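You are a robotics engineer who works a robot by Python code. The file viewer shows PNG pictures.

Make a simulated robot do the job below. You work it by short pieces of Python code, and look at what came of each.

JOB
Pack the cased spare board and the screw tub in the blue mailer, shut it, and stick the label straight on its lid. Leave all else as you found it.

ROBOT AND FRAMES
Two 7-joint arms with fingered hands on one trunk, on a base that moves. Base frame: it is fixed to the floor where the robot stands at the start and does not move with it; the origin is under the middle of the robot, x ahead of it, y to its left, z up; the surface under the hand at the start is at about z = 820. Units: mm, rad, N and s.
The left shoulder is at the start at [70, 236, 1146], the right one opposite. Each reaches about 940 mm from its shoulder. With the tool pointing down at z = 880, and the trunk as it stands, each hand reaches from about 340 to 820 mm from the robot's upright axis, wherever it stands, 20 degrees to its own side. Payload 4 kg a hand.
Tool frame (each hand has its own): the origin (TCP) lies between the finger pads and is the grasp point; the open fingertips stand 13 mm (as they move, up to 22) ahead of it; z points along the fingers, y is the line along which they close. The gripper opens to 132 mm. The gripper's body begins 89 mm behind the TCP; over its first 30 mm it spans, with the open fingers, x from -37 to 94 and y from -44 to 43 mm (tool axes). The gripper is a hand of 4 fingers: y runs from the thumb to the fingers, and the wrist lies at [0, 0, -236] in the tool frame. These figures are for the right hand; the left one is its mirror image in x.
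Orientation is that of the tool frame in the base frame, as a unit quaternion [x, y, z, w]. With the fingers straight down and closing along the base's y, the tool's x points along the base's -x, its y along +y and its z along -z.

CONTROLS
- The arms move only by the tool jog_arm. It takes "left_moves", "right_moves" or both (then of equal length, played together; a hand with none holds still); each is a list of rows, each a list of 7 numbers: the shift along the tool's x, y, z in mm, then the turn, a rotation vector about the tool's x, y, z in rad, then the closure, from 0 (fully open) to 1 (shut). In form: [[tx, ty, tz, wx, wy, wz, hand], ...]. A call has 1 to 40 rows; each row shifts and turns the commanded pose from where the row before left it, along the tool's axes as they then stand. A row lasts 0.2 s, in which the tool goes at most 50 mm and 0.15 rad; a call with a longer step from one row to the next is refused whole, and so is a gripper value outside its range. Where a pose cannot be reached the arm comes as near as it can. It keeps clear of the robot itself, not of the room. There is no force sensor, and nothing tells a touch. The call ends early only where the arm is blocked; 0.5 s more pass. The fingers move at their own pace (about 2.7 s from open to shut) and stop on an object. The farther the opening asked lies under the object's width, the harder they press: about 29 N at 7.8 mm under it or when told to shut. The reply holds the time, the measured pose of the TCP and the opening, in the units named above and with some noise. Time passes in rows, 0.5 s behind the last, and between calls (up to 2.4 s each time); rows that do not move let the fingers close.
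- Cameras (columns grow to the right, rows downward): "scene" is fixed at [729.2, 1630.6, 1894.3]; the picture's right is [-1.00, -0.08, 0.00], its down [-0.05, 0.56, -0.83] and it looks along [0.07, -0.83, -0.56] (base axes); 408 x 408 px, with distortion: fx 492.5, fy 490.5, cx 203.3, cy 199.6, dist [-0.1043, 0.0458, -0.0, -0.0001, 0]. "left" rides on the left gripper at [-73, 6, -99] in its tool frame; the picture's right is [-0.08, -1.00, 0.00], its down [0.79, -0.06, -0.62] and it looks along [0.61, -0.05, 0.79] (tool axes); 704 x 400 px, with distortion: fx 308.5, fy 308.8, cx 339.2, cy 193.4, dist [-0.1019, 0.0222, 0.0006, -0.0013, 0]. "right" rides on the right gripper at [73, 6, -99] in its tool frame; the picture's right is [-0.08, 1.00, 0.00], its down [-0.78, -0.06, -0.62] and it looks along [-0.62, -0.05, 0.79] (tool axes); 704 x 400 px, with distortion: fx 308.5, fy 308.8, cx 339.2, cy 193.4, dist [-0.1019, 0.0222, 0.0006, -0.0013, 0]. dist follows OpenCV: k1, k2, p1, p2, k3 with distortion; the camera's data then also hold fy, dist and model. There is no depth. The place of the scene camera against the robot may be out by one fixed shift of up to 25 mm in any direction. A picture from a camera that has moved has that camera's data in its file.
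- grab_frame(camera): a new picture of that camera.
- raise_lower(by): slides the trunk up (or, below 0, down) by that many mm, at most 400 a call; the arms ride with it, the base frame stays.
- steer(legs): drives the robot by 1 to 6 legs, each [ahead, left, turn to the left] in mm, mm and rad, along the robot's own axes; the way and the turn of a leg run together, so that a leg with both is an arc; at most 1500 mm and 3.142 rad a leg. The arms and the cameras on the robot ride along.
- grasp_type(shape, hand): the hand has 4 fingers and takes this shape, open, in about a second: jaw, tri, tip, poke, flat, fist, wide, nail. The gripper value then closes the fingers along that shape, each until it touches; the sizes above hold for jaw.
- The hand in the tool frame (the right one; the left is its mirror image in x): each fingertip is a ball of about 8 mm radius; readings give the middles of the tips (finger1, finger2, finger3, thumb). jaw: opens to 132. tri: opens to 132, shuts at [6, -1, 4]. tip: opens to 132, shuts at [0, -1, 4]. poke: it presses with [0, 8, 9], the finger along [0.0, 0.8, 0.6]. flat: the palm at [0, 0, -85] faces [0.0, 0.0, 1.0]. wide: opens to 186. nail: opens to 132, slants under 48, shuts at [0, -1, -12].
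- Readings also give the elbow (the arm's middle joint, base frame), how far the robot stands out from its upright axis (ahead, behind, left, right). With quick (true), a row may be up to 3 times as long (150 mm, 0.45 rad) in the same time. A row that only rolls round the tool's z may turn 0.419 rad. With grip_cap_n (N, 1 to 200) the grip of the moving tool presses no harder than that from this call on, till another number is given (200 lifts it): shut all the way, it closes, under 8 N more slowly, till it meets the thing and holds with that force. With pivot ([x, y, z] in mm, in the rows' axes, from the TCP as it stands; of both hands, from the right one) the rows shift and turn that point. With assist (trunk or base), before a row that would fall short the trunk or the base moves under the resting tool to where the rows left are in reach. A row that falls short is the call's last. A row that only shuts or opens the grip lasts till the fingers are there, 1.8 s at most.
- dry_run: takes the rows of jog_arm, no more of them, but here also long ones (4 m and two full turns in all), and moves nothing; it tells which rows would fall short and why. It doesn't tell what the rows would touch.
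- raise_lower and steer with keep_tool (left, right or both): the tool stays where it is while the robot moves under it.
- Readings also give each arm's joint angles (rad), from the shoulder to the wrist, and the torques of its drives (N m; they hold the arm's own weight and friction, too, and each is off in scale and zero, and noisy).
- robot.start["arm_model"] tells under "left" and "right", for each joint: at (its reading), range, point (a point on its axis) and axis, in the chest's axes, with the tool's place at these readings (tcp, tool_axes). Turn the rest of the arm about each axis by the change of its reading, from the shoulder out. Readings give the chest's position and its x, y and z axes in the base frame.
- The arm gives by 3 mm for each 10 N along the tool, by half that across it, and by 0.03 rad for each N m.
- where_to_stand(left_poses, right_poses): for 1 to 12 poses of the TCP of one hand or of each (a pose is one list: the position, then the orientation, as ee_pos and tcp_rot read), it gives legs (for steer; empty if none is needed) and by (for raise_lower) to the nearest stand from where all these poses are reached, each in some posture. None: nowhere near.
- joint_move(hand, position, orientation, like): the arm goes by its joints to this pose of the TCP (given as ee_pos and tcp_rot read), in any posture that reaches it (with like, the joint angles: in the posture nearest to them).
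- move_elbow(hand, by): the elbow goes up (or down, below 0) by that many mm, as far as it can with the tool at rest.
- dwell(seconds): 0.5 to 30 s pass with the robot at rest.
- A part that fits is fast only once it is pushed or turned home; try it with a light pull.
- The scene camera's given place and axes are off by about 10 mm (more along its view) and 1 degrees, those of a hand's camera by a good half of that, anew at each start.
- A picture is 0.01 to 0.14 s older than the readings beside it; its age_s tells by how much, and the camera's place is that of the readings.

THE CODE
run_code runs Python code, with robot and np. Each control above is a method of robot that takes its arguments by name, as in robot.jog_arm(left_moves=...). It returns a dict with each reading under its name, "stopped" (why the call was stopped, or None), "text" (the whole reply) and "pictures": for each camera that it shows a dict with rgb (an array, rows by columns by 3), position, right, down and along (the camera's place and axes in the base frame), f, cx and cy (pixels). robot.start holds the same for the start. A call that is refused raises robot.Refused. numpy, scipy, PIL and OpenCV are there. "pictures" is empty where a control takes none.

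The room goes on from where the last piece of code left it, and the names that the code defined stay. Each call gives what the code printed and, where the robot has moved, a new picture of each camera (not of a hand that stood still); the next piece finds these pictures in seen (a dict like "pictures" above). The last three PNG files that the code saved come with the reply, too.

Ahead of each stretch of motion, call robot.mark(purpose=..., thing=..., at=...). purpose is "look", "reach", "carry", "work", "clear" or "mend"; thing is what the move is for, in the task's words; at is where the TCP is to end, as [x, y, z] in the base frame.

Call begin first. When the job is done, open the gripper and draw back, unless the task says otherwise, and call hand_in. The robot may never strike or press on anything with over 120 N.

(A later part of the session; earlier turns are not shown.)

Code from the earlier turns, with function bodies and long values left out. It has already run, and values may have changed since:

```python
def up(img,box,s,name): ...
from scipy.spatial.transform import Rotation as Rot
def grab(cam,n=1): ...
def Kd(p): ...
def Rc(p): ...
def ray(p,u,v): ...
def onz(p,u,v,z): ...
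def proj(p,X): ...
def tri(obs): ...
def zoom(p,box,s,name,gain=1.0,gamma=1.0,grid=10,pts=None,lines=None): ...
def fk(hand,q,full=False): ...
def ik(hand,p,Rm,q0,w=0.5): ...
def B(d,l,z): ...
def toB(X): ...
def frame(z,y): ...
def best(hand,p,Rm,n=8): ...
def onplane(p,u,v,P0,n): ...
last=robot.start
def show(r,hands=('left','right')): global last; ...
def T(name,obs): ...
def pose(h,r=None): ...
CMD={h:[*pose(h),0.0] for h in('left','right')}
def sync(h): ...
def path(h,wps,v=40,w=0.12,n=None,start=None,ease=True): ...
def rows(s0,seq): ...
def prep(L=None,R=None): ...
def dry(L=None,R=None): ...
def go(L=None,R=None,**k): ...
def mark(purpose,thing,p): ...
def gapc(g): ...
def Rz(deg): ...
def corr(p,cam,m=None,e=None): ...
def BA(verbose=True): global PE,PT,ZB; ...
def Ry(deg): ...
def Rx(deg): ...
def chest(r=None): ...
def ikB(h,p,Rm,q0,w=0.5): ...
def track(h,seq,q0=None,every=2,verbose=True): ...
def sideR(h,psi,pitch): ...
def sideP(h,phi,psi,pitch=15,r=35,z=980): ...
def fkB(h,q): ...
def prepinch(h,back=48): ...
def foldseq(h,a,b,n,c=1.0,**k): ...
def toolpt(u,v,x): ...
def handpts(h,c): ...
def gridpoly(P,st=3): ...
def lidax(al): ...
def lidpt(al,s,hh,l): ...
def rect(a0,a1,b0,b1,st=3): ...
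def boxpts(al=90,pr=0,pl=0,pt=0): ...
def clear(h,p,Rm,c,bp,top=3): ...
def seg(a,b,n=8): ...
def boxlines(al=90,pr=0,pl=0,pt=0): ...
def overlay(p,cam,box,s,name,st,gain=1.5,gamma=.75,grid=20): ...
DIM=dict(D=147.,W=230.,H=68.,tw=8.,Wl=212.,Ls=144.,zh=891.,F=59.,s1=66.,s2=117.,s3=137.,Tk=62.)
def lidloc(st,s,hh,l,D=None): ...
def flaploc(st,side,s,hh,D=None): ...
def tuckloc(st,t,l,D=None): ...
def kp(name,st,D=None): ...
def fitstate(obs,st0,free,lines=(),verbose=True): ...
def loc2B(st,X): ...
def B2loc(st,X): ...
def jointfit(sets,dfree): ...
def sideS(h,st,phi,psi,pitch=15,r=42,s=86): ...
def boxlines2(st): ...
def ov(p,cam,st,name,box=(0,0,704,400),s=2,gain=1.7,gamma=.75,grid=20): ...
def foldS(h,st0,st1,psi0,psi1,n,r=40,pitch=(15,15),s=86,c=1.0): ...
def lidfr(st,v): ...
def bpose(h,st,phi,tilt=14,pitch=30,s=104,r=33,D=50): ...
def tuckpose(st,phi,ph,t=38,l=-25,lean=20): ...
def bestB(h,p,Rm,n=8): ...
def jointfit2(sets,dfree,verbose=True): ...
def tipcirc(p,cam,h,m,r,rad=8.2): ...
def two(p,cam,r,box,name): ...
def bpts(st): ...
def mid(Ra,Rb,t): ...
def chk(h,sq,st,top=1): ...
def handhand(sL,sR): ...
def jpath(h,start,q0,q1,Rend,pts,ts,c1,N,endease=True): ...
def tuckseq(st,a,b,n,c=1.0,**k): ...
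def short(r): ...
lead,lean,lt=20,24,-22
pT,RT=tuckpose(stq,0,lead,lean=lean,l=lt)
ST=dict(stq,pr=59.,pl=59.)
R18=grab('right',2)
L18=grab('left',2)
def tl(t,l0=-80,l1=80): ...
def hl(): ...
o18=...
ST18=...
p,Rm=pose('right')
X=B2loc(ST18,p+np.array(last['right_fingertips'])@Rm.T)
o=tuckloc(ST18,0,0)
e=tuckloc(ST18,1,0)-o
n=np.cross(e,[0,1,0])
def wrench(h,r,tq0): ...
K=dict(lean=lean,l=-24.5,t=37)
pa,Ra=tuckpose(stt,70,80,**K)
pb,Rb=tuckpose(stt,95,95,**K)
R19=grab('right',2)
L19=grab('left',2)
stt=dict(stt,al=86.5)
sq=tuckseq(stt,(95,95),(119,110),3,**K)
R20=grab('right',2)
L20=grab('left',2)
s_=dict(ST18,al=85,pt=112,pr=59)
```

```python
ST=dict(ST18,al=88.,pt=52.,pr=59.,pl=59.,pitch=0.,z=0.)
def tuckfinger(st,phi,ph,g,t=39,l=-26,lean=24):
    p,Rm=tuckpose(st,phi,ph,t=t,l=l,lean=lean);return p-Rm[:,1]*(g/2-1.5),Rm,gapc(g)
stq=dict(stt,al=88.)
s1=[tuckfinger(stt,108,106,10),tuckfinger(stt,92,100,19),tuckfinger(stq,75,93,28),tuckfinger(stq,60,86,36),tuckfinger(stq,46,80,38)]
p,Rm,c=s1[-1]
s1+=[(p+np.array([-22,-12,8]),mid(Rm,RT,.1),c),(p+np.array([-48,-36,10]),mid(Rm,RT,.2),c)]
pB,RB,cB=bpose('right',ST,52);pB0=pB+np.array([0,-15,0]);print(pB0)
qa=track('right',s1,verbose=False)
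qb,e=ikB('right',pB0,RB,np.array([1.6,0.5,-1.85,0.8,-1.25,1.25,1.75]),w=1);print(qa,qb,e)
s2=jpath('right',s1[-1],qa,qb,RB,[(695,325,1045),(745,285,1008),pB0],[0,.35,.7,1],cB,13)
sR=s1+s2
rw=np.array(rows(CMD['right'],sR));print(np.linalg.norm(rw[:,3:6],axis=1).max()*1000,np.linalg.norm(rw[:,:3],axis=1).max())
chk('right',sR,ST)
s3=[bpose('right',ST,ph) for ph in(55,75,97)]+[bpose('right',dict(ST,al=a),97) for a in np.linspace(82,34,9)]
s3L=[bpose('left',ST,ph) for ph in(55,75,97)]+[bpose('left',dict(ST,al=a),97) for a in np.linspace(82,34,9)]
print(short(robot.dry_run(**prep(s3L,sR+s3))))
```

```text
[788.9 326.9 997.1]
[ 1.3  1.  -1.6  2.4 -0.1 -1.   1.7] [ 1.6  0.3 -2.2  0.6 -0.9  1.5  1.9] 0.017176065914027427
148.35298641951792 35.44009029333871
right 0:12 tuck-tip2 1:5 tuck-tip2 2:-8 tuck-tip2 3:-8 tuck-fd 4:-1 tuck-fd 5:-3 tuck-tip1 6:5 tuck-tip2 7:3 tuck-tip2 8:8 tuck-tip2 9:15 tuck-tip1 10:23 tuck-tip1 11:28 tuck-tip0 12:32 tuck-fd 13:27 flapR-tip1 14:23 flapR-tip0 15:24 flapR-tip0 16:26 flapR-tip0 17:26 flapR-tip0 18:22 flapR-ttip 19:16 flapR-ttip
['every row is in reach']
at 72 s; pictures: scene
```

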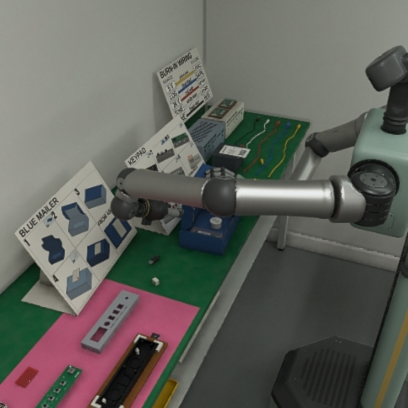

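```python
sR[5]=(sR[5][0]+np.array([0,0,6]),*sR[5][1:]);sR[6]=(sR[6][0]+np.array([0,0,5]),*sR[6][1:]);sR[7]=(sR[7][0]+np.array([-3,0,3]),*sR[7][1:])
mark('clear','tuck flap of the blue mailer',sR[6][0])
r=go(R=sR[:7])
mark('reach','side flaps of the blue mailer',pB0)
r=go(R=sR[7:])
R21=grab('right',3);L21=grab('left',3)
ov(R21,'right',ST,'a.png');ov(L21,'left',ST,'b.png')
```

```text
t 73.9 stopped None
right B [ 692.3  407.4 1057.2] gap 38.5 jaw z [0.844, 0.432, -0.318] y [0.349, 0.007, 0.937]
   q [1.333, 0.951, -1.607, 2.402, -0.131, -0.983, 1.726] elbowB [ 416.8  -47.  1173.6] tq [11.38, 1.33, 7.52, 2.62, 2.47, -0.05, 0.01]
   err [ 1.5  1.9 -1.2] [ 1. -3. -2.] mrad; rows 7
t 77.7 stopped None
right B [ 790.6  327.7 1000.3] gap 32.9 jaw z [-0.255, 0.825, -0.505] y [0.948, 0.317, 0.039]
   q [1.658, 0.3, -2.15, 0.578, -1.072, 1.545, 1.772] elbowB [ 538.5  139.2 1235.8] tq [20.05, 0.56, 3.44, -1.91, 0.29, 0.65, -0.04]
   err [1.6 0.8 3.2] [ 4. -5.  4.] mrad; rows 13
at 78 s; pictures: scene, right, a.png, b.png
```

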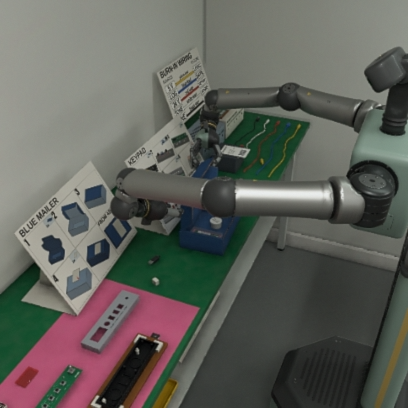

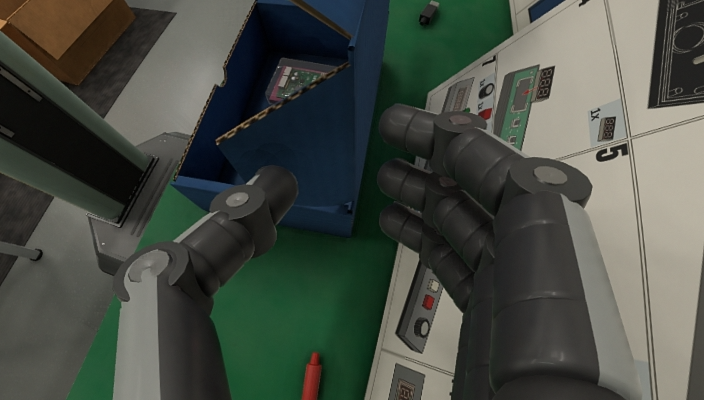

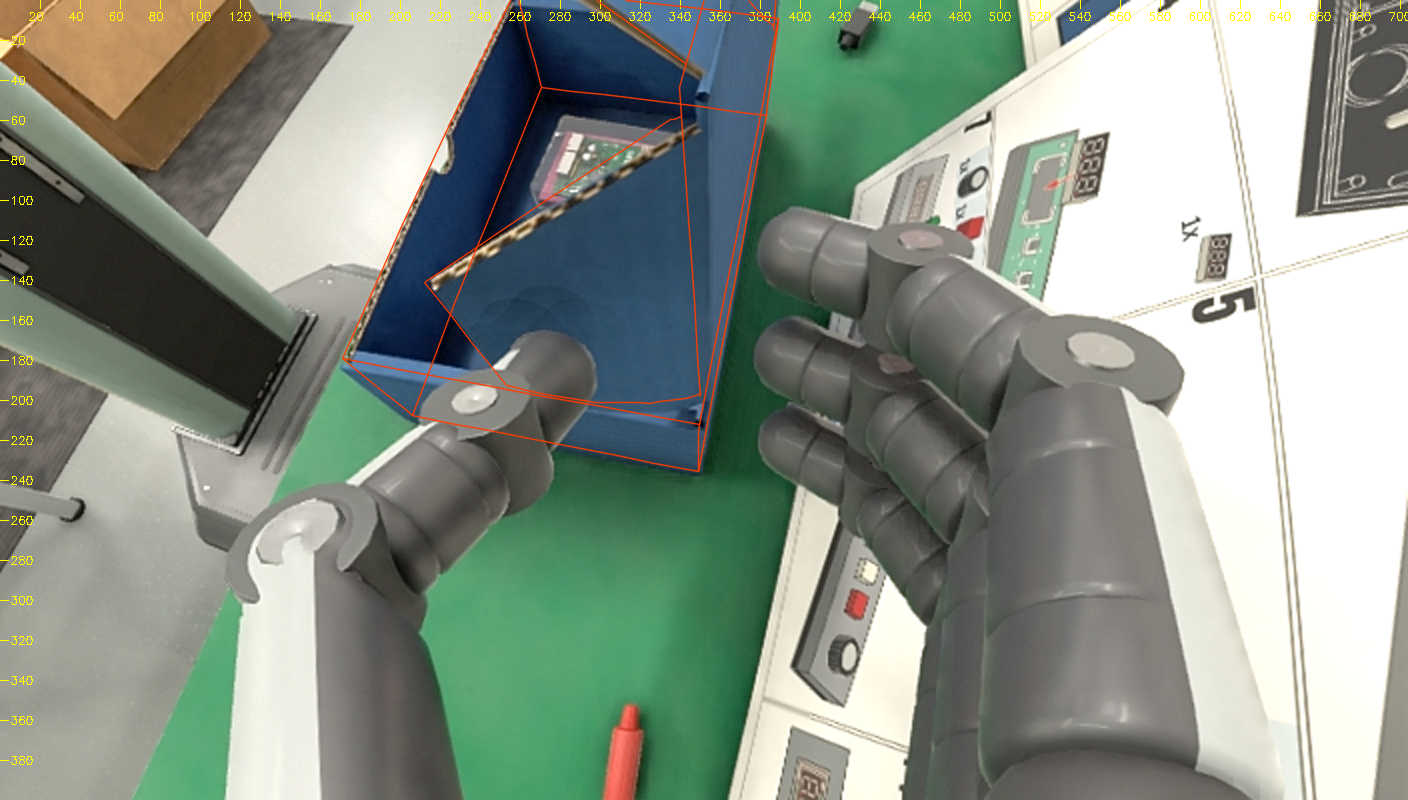

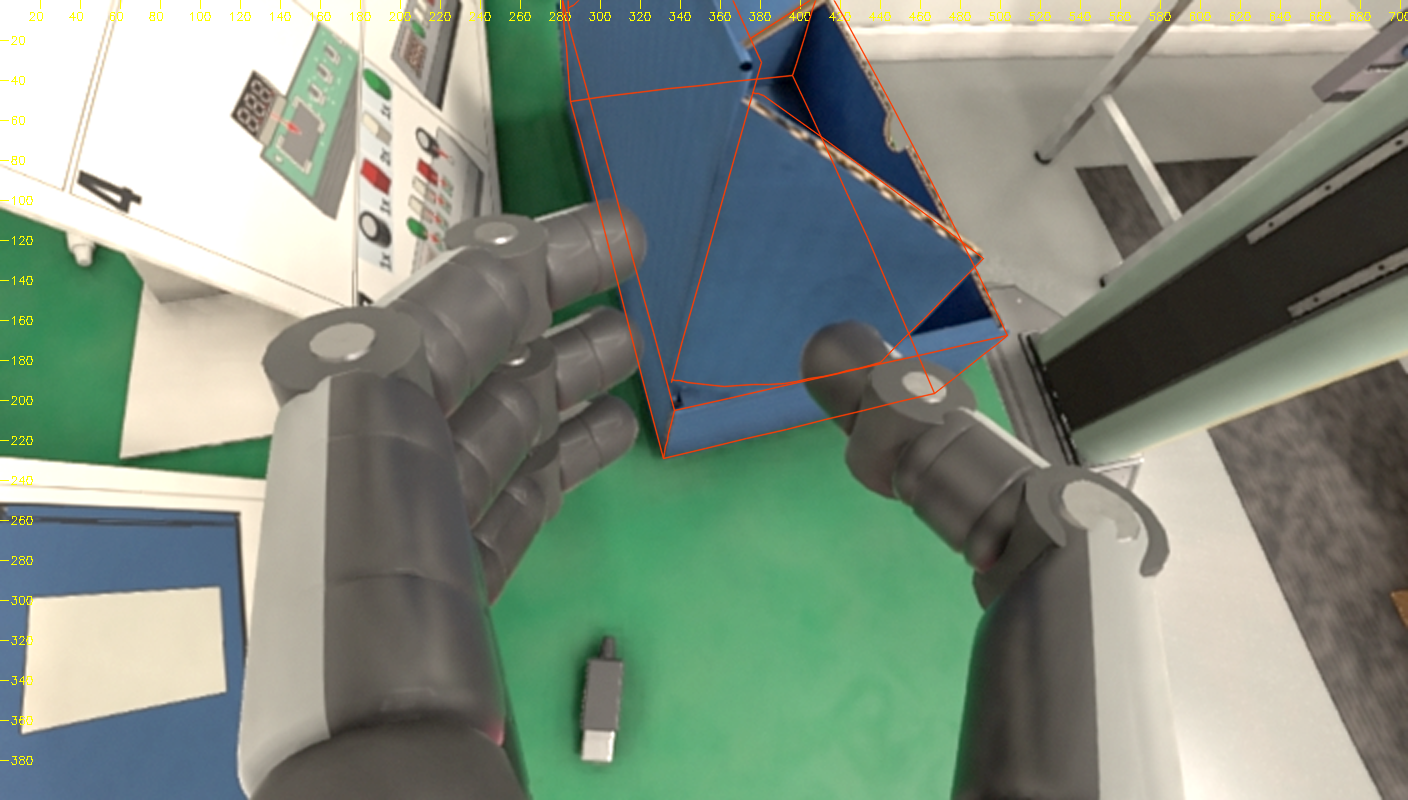

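```python
o21=[(R21,'right',{'lid_R':(351.5,47),'f3_R':(348,64),'f2_R':(217.5,142.5),'Bb_R':(350,237),'Ft_R':(171,181.5),'Bt_R':(350,213)}),(L21,'left',{'lid_L':(372.5,32),'f3_L':(372.5,49),'f2_L':(490,128),'Bb_L':(331,229),'Bt_L':(337,205),'Ft_L':(503,165)})]
ST=fitstate(o21,ST,['d','l','yaw','al','pr','pl'])
for h in CMD: CMD[h][0]=CMD[h][0]+0.5*(pose(h)[0]-CMD[h][0])
S={}
for h in('left','right'):
    S[h]=path(h,[bpose(h,ST,57,r=38.5,D=48)],n=2)+[bpose(h,ST,ph,r=r_,D=48) for ph,r_ in((67,37),(78,35.5),(89,34),(98,33))]
    print(h,clear(h,*S[h][-1],bpts(dict(ST,pr=98,pl=98)),4))
mark('work','side flaps of the blue mailer',S['right'][-1][0])
r=go(S['left'],S['right'],grip_cap_n=200)
print(r['left_fingertips'],r['right_fingertips'])
R22=grab('right',2);L22=grab('left',2)
s_=dict(ST,pr=96,pl=96)
ov(R22,'right',s_,'a.png',box=(100,0,520,300),s=3);ov(L22,'left',s_,'b.png',box=(180,0,600,300),s=3)
```

```text
{'d': 777.4, 'l': 470.8, 'yaw': 4.7, 'al': 89.4, 'pr': 59.3, 'pl': 58.0, 'pt': 52.0, 'pitch': 0.0, 'roll': 0.0, 'z': 0.0}
[ 0.5 -1.3 -1.2 -2.2  1.6 -0.2 -0.3 -1.2  0.4 -0.6  0.5 -0.2 -0.7 -1.9
  1.2 -2.2 -2.1 -0.1  0.6 -1.   0.5 -1.3  0.3  0.4]
left [(0.1, 'flapL', 'ttip'), (0.1, 'lid', 'tip0'), (12.3, 'tuck', 'fd'), (76.7, 'walls', 'tip2')]
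right [(0.1, 'flapR', 'ttip'), (0.1, 'lid', 'tip0'), (12.3, 'tuck', 'fd'), (76.7, 'walls', 'tip2')]
t 79.5 stopped None
left B [759.6 577.6 998.1] gap 29.7 jaw z [-0.134, -0.85, -0.509] y [0.987, -0.163, 0.013]
   q [1.44, 0.689, -1.422, 1.11, -1.213, 0.866, 1.984] elbowB [ 495.3  882.9 1193.7] tq [24.13, 1.04, 7.95, 0.58, 0.7, 1.13, -0.07]
right B [775.3 362.2 995. ] gap 29.9 jaw z [-0.272, 0.82, -0.503] y [0.947, 0.322, 0.013]
   q [1.628, 0.29, -2.004, 0.623, -1.215, 1.408, 1.714] elbowB [ 537.9  143.4 1232.5] tq [19.63, 0.38, 4.88, -1.74, 0.24, 0.87, 0.05]
   err [1.  1.  1.2] [ 8. -4. -1.] mrad; rows 6
   err [-1.  -1.1 -1.9] [ 0. -3.  1.] mrad; rows 6
[[-22.9, 22.9, 5.0], [-0.1, 22.7, 4.9], [21.9, 22.7, 4.9], [0.3, -24.9, 4.0]] [[23.6, 22.4, 5.9], [0.2, 23.7, 5.0], [-23.3, 22.8, 6.0], [-0.4, -26.3, 3.2]]
at 79 s; pictures: scene, right, left, a.png, b.png
```

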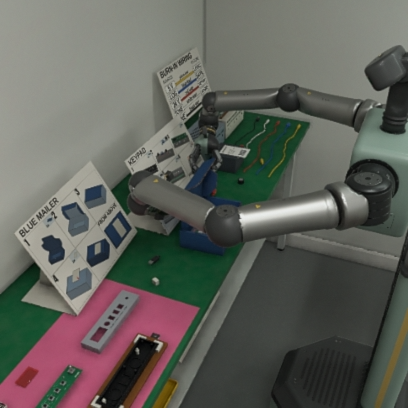

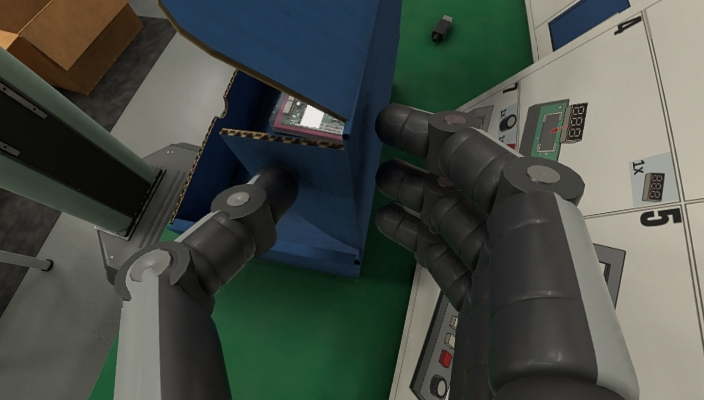

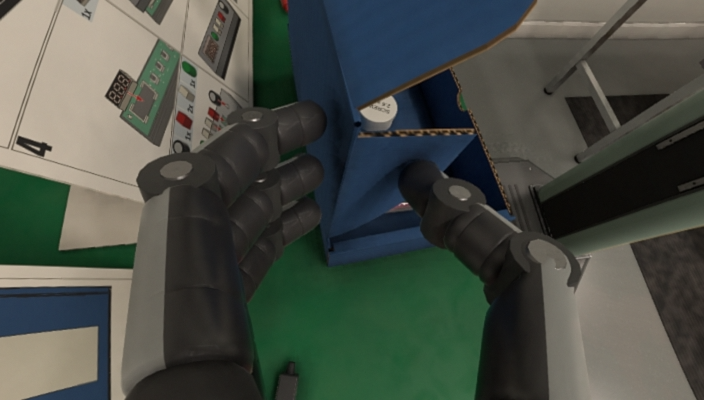

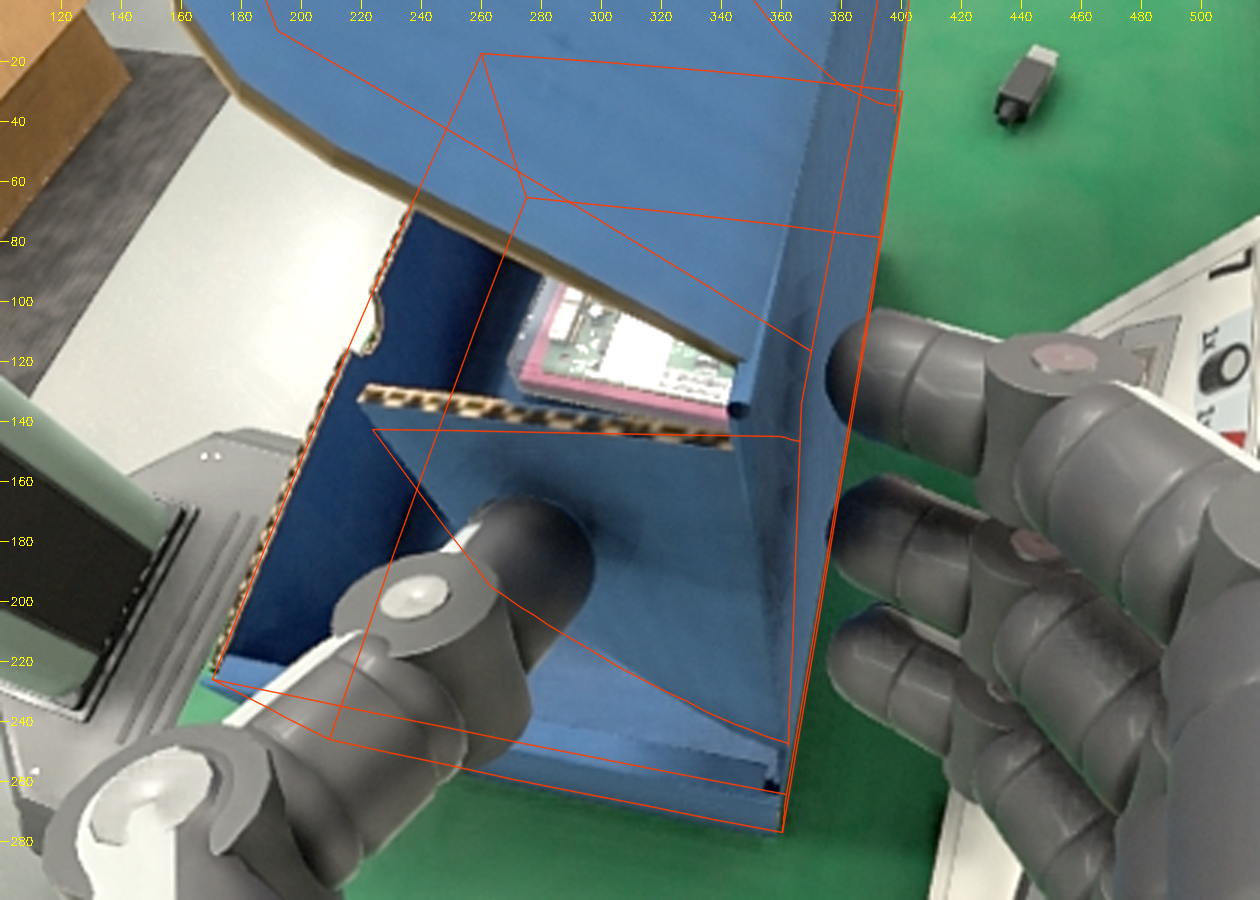

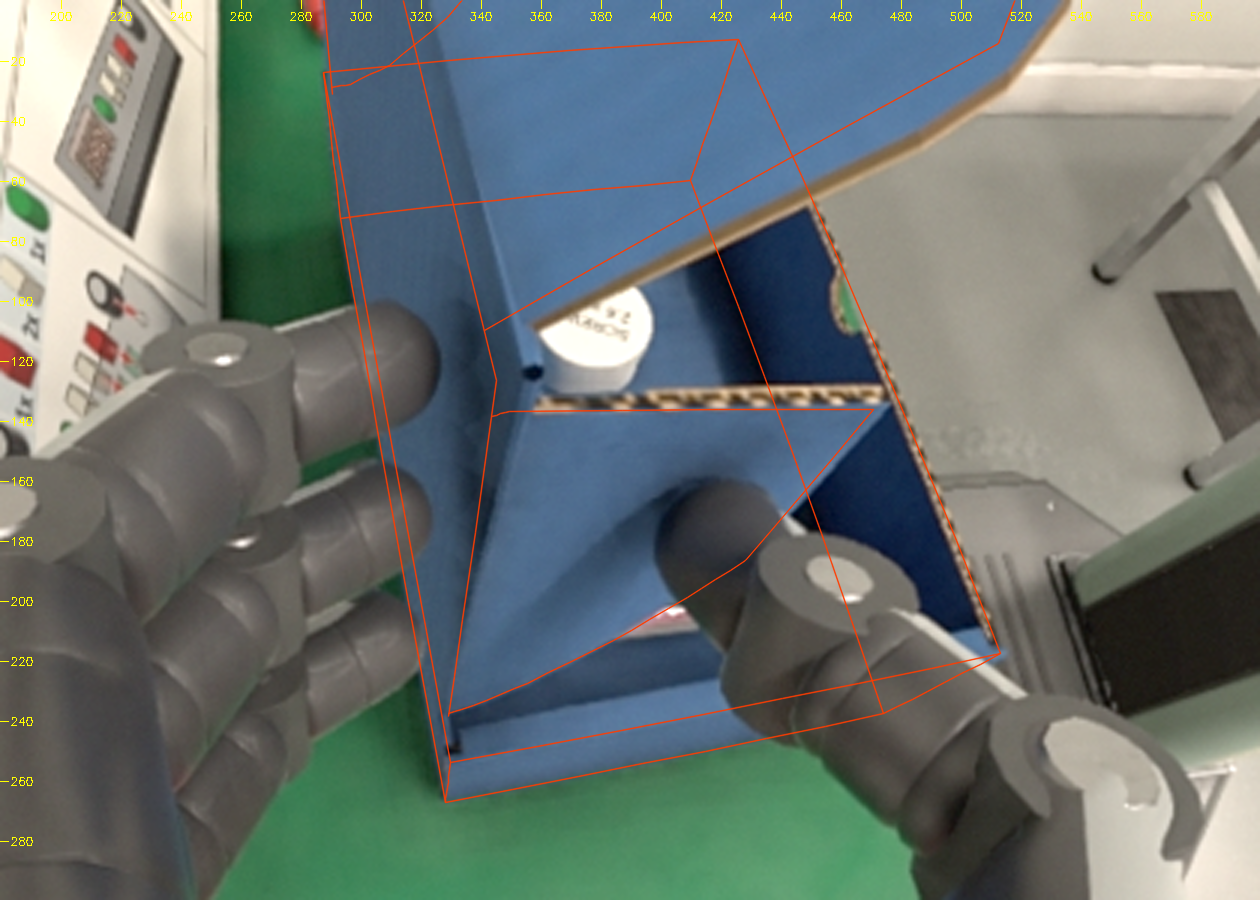

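```python
S={}
for h in('left','right'):
    S[h]=[bpose(h,dict(ST,al=a),98,r=33,D=48,s=103.2) for a in(86,80,73.5,67,60.5,54.5,51)]
mark('work','lid of the blue mailer',S['right'][-1][0])
r=go(S['left'],S['right'])
R23=grab('right',2);L23=grab('left',2)
s_=dict(ST,pr=98,pl=98,al=49)
ov(R23,'right',s_,'a.png',box=(100,0,520,300),s=3);ov(L23,'left',s_,'b.png',box=(180,0,600,300),s=3)
```

```text
t 81.5 stopped None
left B [694.3 570.5 966.1] gap 29.1 jaw z [0.218, -0.827, -0.518] y [0.772, -0.179, 0.609]
   q [1.096, 1.098, -1.222, 1.881, -0.682, 0.328, 1.841] elbowB [ 376.9  985.6 1147.7] tq [16.51, 3.6, 8.11, 1.34, 1.01, 0.69, -0.1]
right B [710.7 357.3 965.7] gap 30.0 jaw z [0.082, 0.853, -0.516] y [0.732, 0.3, 0.612]
   q [1.15, 0.906, -1.194, 1.637, -0.883, 0.485, 1.642] elbowB [ 416.3  -35.5 1135.8] tq [14.01, 2.26, 8.77, 2.74, 1.86, 0.57, 0.02]
   err [-1.5 -1.  -1.1] [-3.  2. -2.] mrad; rows 7
   err [-2.6 -0.7 -1.5] [5. 0. 0.] mrad; rows 7
at 82 s; pictures: scene, right, left, a.png, b.png
```

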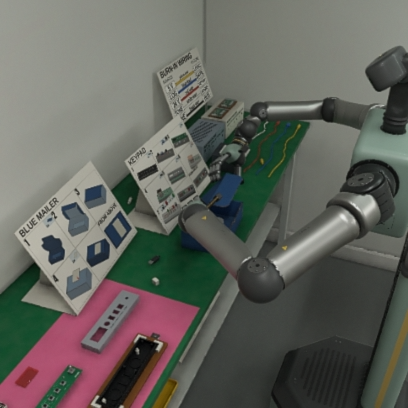

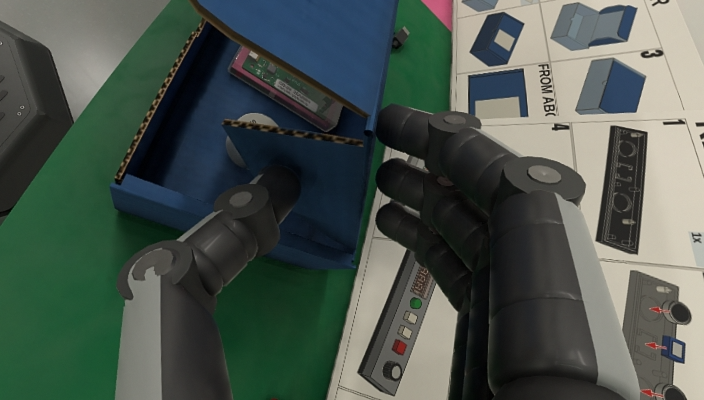

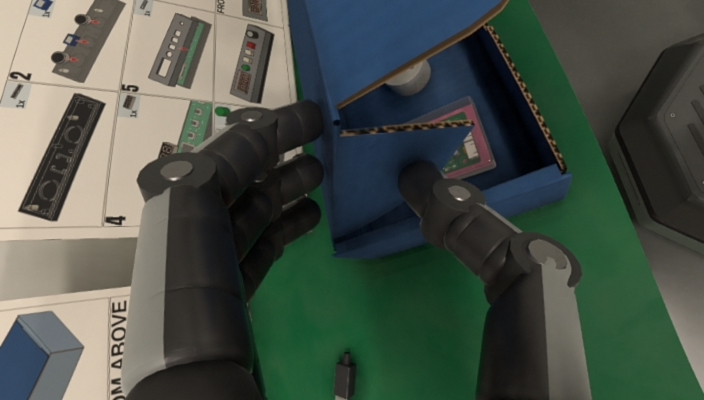

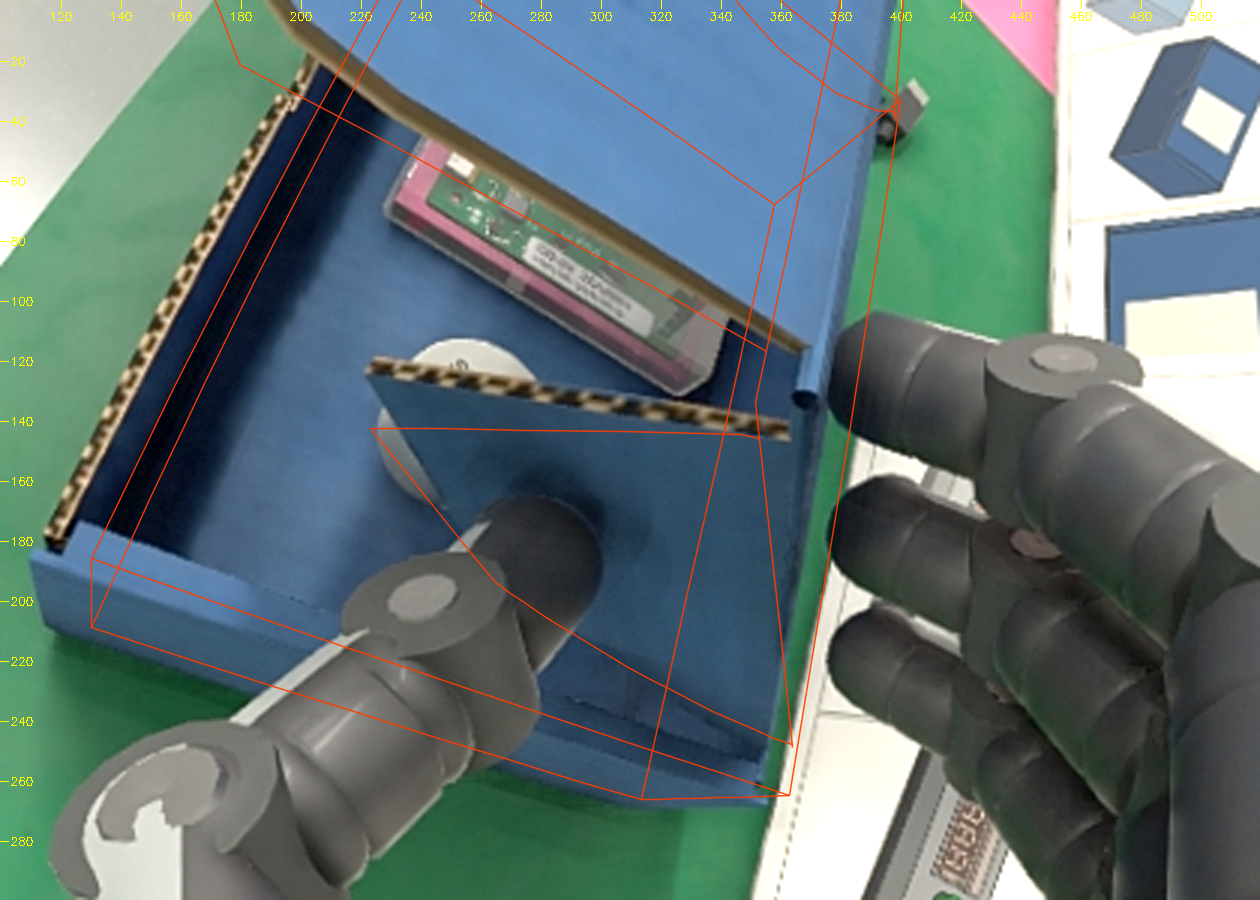

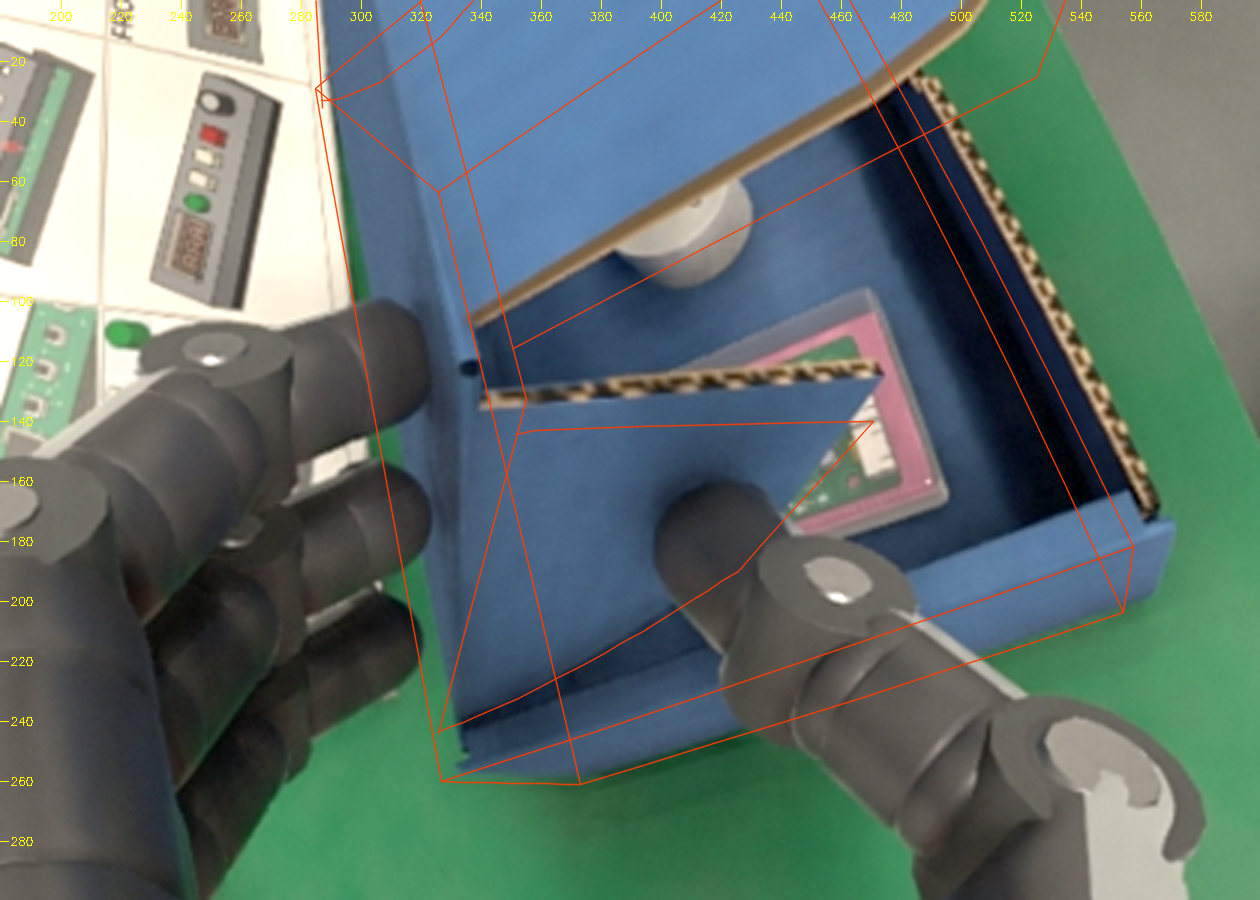

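```python
o23=[(R23,'right',{'lid_R':(368,132),'f3_R':(362,143.5),'f2_R':(223,122),'Ft_R':(110,184),'Fb_R':(115,207.5),'Bt_R':(354,265)}),(L23,'left',{'lid_L':(336,122),'f3_L':(340.5,133),'f2_L':(473,122),'Bt_L':(332,255),'Ft_L':(571,174),'Fb_L':(565,198)})]
ST23=fitstate(o23,dict(ST,al=53,pr=103,pl=103),['d','l','yaw','al','pr','pl','pitch','z'])
def tipsloc(h,st):
    p,Rm=pose(h);X=B2loc(st,p+np.array(last[h+'_fingertips'])@Rm.T);u,n=lidax(st['al']);X=X-[0,0,DIM['zh']]
    return np.c_[X@u,X@n,X[:,1]]
print(tipsloc('left',ST23),tipsloc('right',ST23))
```

```text
{'d': 769.8, 'l': 467.9, 'yaw': 4.5, 'al': 53.8, 'pr': 103.2, 'pl': 99.1, 'pt': 52.0, 'pitch': -0.0, 'roll': 0.0, 'z': -0.5}
[ 0.5 -0.1 -1.6 -1.1  2.2  1.3  0.5 -1.3  0.9 -0.6 -1.7 -0.2 -0.7 -0.9
  1.  -1.  -2.7  1.2  3.1 -0.8  0.6 -0.5 -0.6 -0. ]
[[118.3  -9.7  86.8]
 [ 99.3 -11.7  98.5]
 [ 80.4 -15.2 109.2]
 [ 97.3  34.3 110.9]] [[ 119.6   -7.5  -85.2]
 [  99.4  -12.1  -95.6]
 [  78.6  -14.8 -106.2]
 [  97.7   35.2 -107.8]]
at 82 s; pictures: none, as the robot has not moved
```

```python
ST=dict(ST23,pitch=0.,z=0.)
def hingerot(st,ps,dal):
    ax=Rz(st['yaw'])@np.array([0,1.,0]);o=loc2B(st,[0,0,DIM['zh']]);Q=Rot.from_rotvec(ax*np.radians(dal)).as_matrix()
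    return (o+Q@(ps[0]-o),Q@ps[1],ps[2])
print(hingerot(ST,CMD['left'],-10)[0],CMD['left'][0])
S={h:[hingerot(ST,CMD[h],-a) for a in(4,10,16,20)] for h in CMD}
for h in S: print(clear(h,*S[h][-1],bpts(dict(ST,al=33.8)),5))
mark('work','lid of the blue mailer',S['right'][-1][0])
r=go(S['left'],S['right'])
R24=grab('right',2);L24=grab('left',2)
s_=dict(ST,al=34)
ov(R24,'right',s_,'a.png',box=(60,0,480,300),s=3);ov(L24,'left',s_,'b.png',box=(220,0,640,300),s=3)
```

```text
[683.6 570.5 954.6] [695.8 571.5 967.2]
[(0.3, 'lid', 'tip0'), (2.5, 'flapL', 'ttip'), (15.7, 'tuck', 'fd'), (18.6, 'walls', 'ttip'), (83.2, 'bench', '')]
[(0.7, 'lid', 'tip0'), (0.8, 'flapR', 'ttip'), (16.3, 'tuck', 'fd'), (18.9, 'walls', 'ttip'), (83.6, 'bench', '')]
t 82.9 stopped None
left B [673.2 569.6 939.5] gap 30.0 jaw z [0.39, -0.809, -0.439] y [0.519, -0.201, 0.831]
   q [0.908, 1.206, -1.255, 2.049, -0.361, 0.131, 1.504] elbowB [ 338.5 1003.4 1140. ] tq [13.07, 7.05, 6.94, 2.31, 1.09, 0.82, -0.16]
right B [689.6 354.4 939.8] gap 29.7 jaw z [0.249, 0.866, -0.434] y [0.472, 0.282, 0.835]
   q [0.946, 1.047, -1.175, 1.847, -0.572, 0.333, 1.375] elbowB [ 360.1  -66.9 1120.3] tq [11.27, 3.92, 8.52, 3.17, 2.37, 0.59, -0.01]
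   err [-0.5 -0.1 -0.6] [4. 1. 2.] mrad; rows 4
   err [-1.7 -1.8 -0.6] [ 4. -6.  5.] mrad; rows 4
at 83 s; pictures: scene, right, left, a.png, b.png
```

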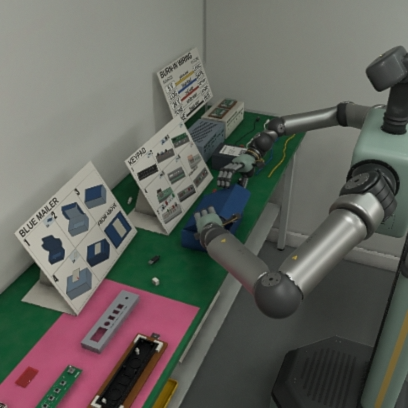

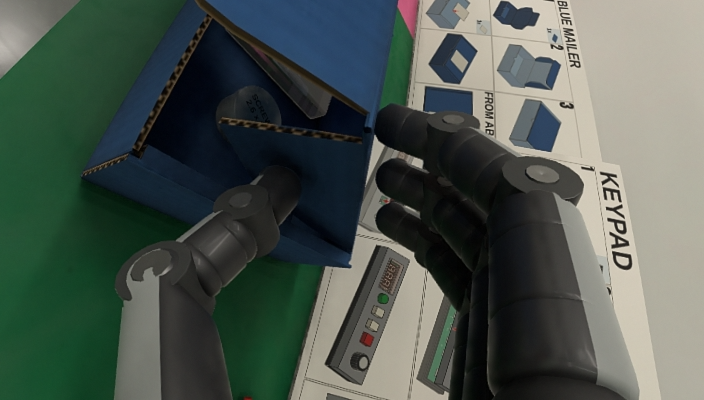

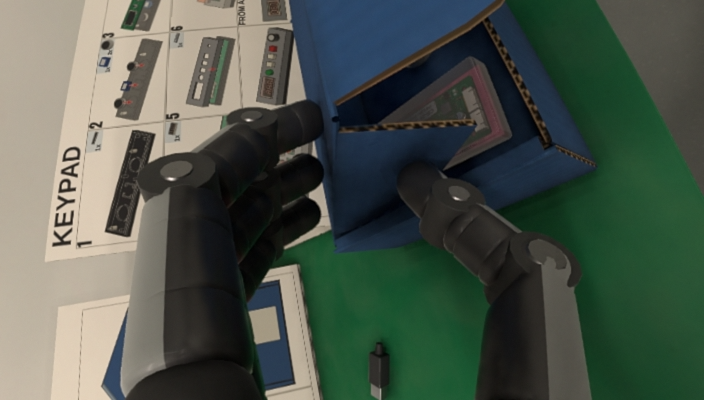

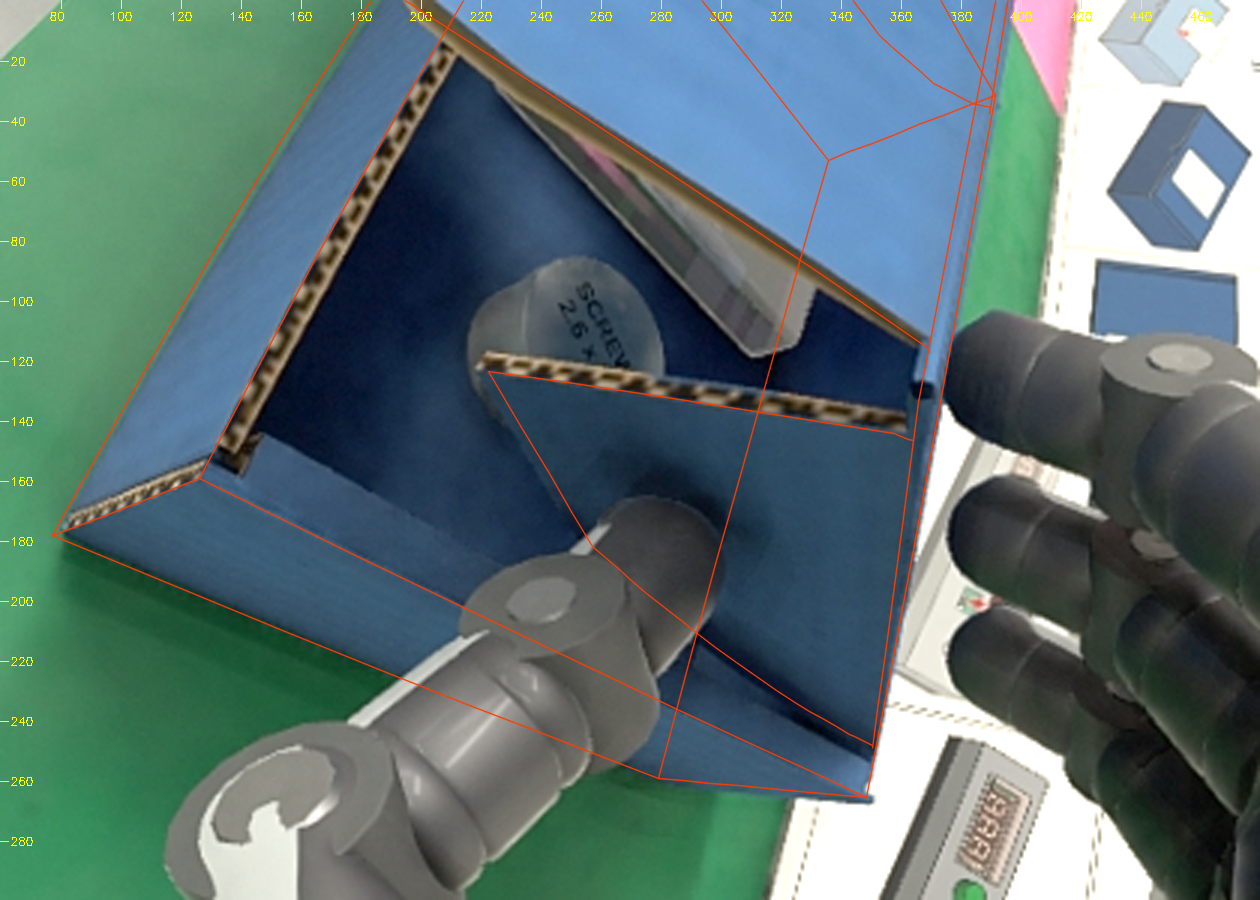

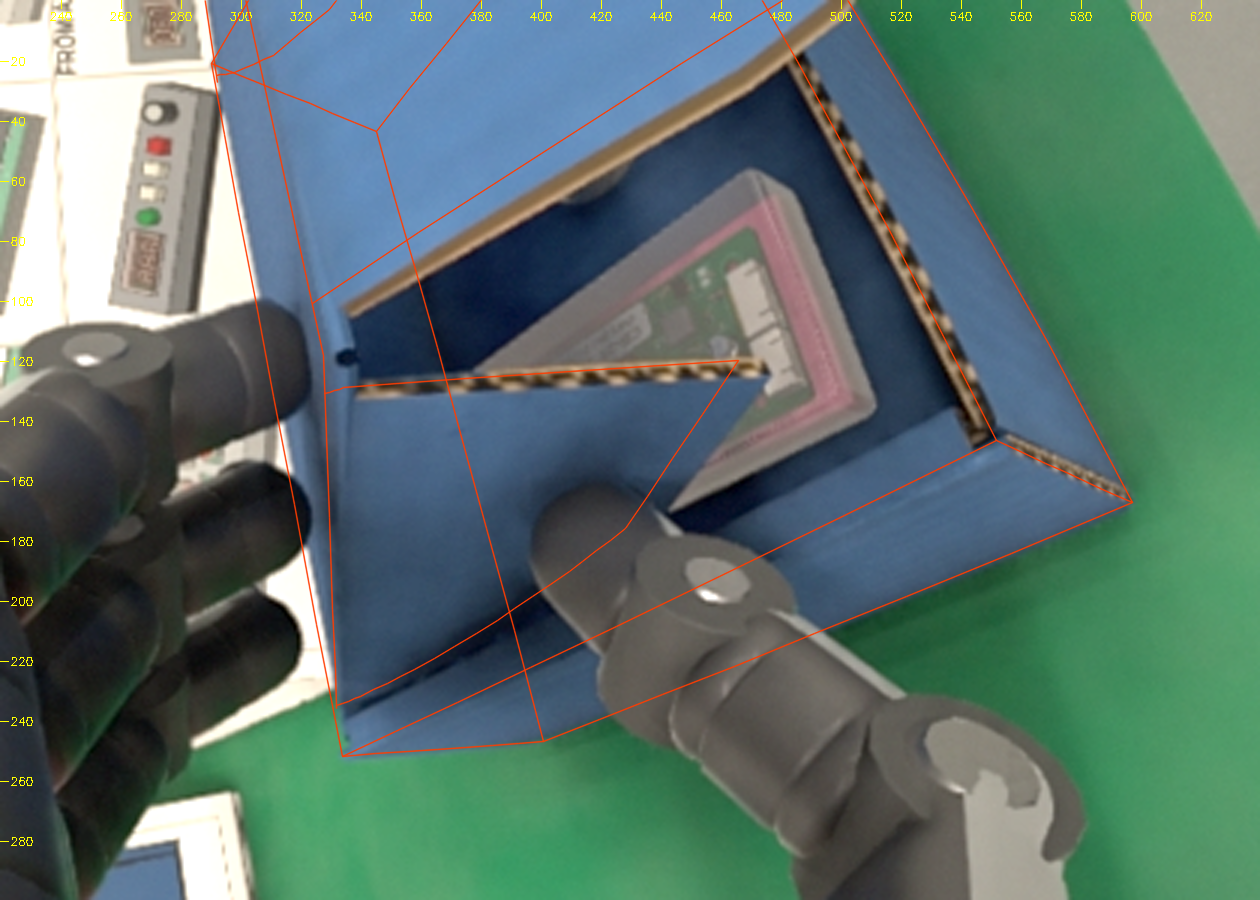

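```python
ST=dict(ST,al=33.3,pr=90.,pl=90.,pt=53.)
def wedge(st,phi,a=100,t=36,cf=0,ct=0,l=-8,lean=0):
    f=np.radians(phi);Fp=np.array([a,-9.5-cf]);Tp=np.array([DIM['Ls'],0])+t*np.array([np.cos(f),np.sin(f)])+(9.5+ct)*np.array([np.sin(f),-np.cos(f)])
    v=Fp-Tp;D=np.linalg.norm(v);v/=D
    y=lidfr(st,[v[0],v[1],0]);z=lidfr(st,[v[1],-v[0],0])
    if z[2]>0: z=-z
    z=z*np.cos(np.radians(lean))+lidfr(st,[0,0,1])*np.sin(np.radians(lean))
    Rm=frame(z,y);g=D-18
    return loc2B(st,lidloc(st,Tp[0],Tp[1],l))-Rm@np.array([0,-10-g/2,4]),Rm,gapc(g)
# left: tip about finger 1 so that the thumb leaves the flap
p,Rm,c=CMD['left'];tip=p+Rm@np.array([-23,23,5]);ax=lidfr(ST,[1,0,0])
def ltilt(a):
    Q=Rot.from_rotvec(ax*np.radians(a)).as_matrix();return (tip+Q@(p-tip),Q@Rm,c)
for a in(-12,12): 
    q=ltilt(a);print(a,B2loc(ST,q[0]+q[1]@np.array([0,-25,4])))
W0=wedge(ST,53,t=40,cf=9,ct=10);print(W0[0],W0[1][:,2].round(2).tolist(),132*(1-W0[2]))
p0,R0_,c0=CMD['right'];out=lidfr(ST,[0,0,-1])
s1=[(p0+out*5+[0,0,.5],R0_,c0),(p0+out*16+[0,0,5],R0_,gapc(36))]
s2=path('right',[(p0+out*26+[-8,0,28],mid(R0_,W0[1],.25),gapc(52)),(p0+out*2+[-18,0,62],mid(R0_,W0[1],.6),gapc(72)),(W0[0]+[0,-25,30],mid(R0_,W0[1],.95),W0[2]),W0],start=s1[-1],v=30,w=.135)
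sR=s1+s2
chk('right',sR,ST)
fold=[wedge(ST,ph,t=t_) for ph,t_ in((53,40),(65,39),(80,37),(95,35),(111,33))]+[wedge(dict(ST,al=a),111,t=33) for a in(28,23,19.5)]
for f in fold: print(f[0],f[1][:,2].round(2).tolist(),round(132*(1-f[2])))
sgn=-1 if B2loc(ST,ltilt(-12)[0]+ltilt(-12)[1]@np.array([0,-25,4]))[1]>B2loc(ST,ltilt(12)[0]+ltilt(12)[1]@np.array([0,-25,4]))[1] else 1
sL=[ltilt(sgn*6),ltilt(sgn*12)]
chk('left',sL,ST,3);handhand(sL,sR+fold)
print(short(robot.dry_run(**prep(sL,sR+fold))))
```

```text
-12 [-95.8 120.  922.4]
12 [-101.1  102.2  914.3]
[653.6 450.7 971.8] [-0.14, -0.01, -0.99] 73.52559750847956
right 0:-1 flapR-ttip 1:9 lid-tip0 2:12 lid-tip0 3:20 flapR-ttip 4:24 flapR-ttip 5:24 flapR-ttip 6:23 lid-ttip 7:20 lid-ttip 8:20 tuck-ttip 9:21 tuck-ttip 10:27 tuck-ttip 11:33 tuck-ttip 12:34 lid-tip2 13:18 lid-tip2 14:8 lid-tip0
[652.8 450.7 963.3] [-0.14, -0.01, -0.99] 65
[653.8 450.8 959.5] [-0.04, -0.0, -1.0] 62
[656.3 451.  955.6] [0.06, 0.0, -1.0] 56
[659.6 451.2 952.7] [0.16, 0.01, -0.99] 49
[663.5 451.5 950.8] [0.24, 0.02, -0.97] 41
[658.5 451.1 940.6] [0.33, 0.03, -0.94] 41
[654.6 450.8 930.6] [0.41, 0.03, -0.91] 41
[652.4 450.6 923.5] [0.46, 0.04, -0.88] 41
left 0:1 lid-tip0/2 flapL-ttip/17 tuck-fd 1:1 lid-tip0/6 flapL-ttip/17 tuck-fd
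hand-hand [161, 172, 173, 176, 176, 175, 171, 164, 156, 143, 124, 103, 85, 67, 51, 44, 43, 42, 42, 42, 42, 45, 49]
['right hand would fall short: row 21, 22, 23 (row 21: joint 5, 7 at its end (1 is at the shoulder); short by 8.0 mm and 0.07 rad; another posture of the arm reaches the last pose; with assist the robot looks for a place from which the rows are in reach)']
at 83 s; pictures: scene
```

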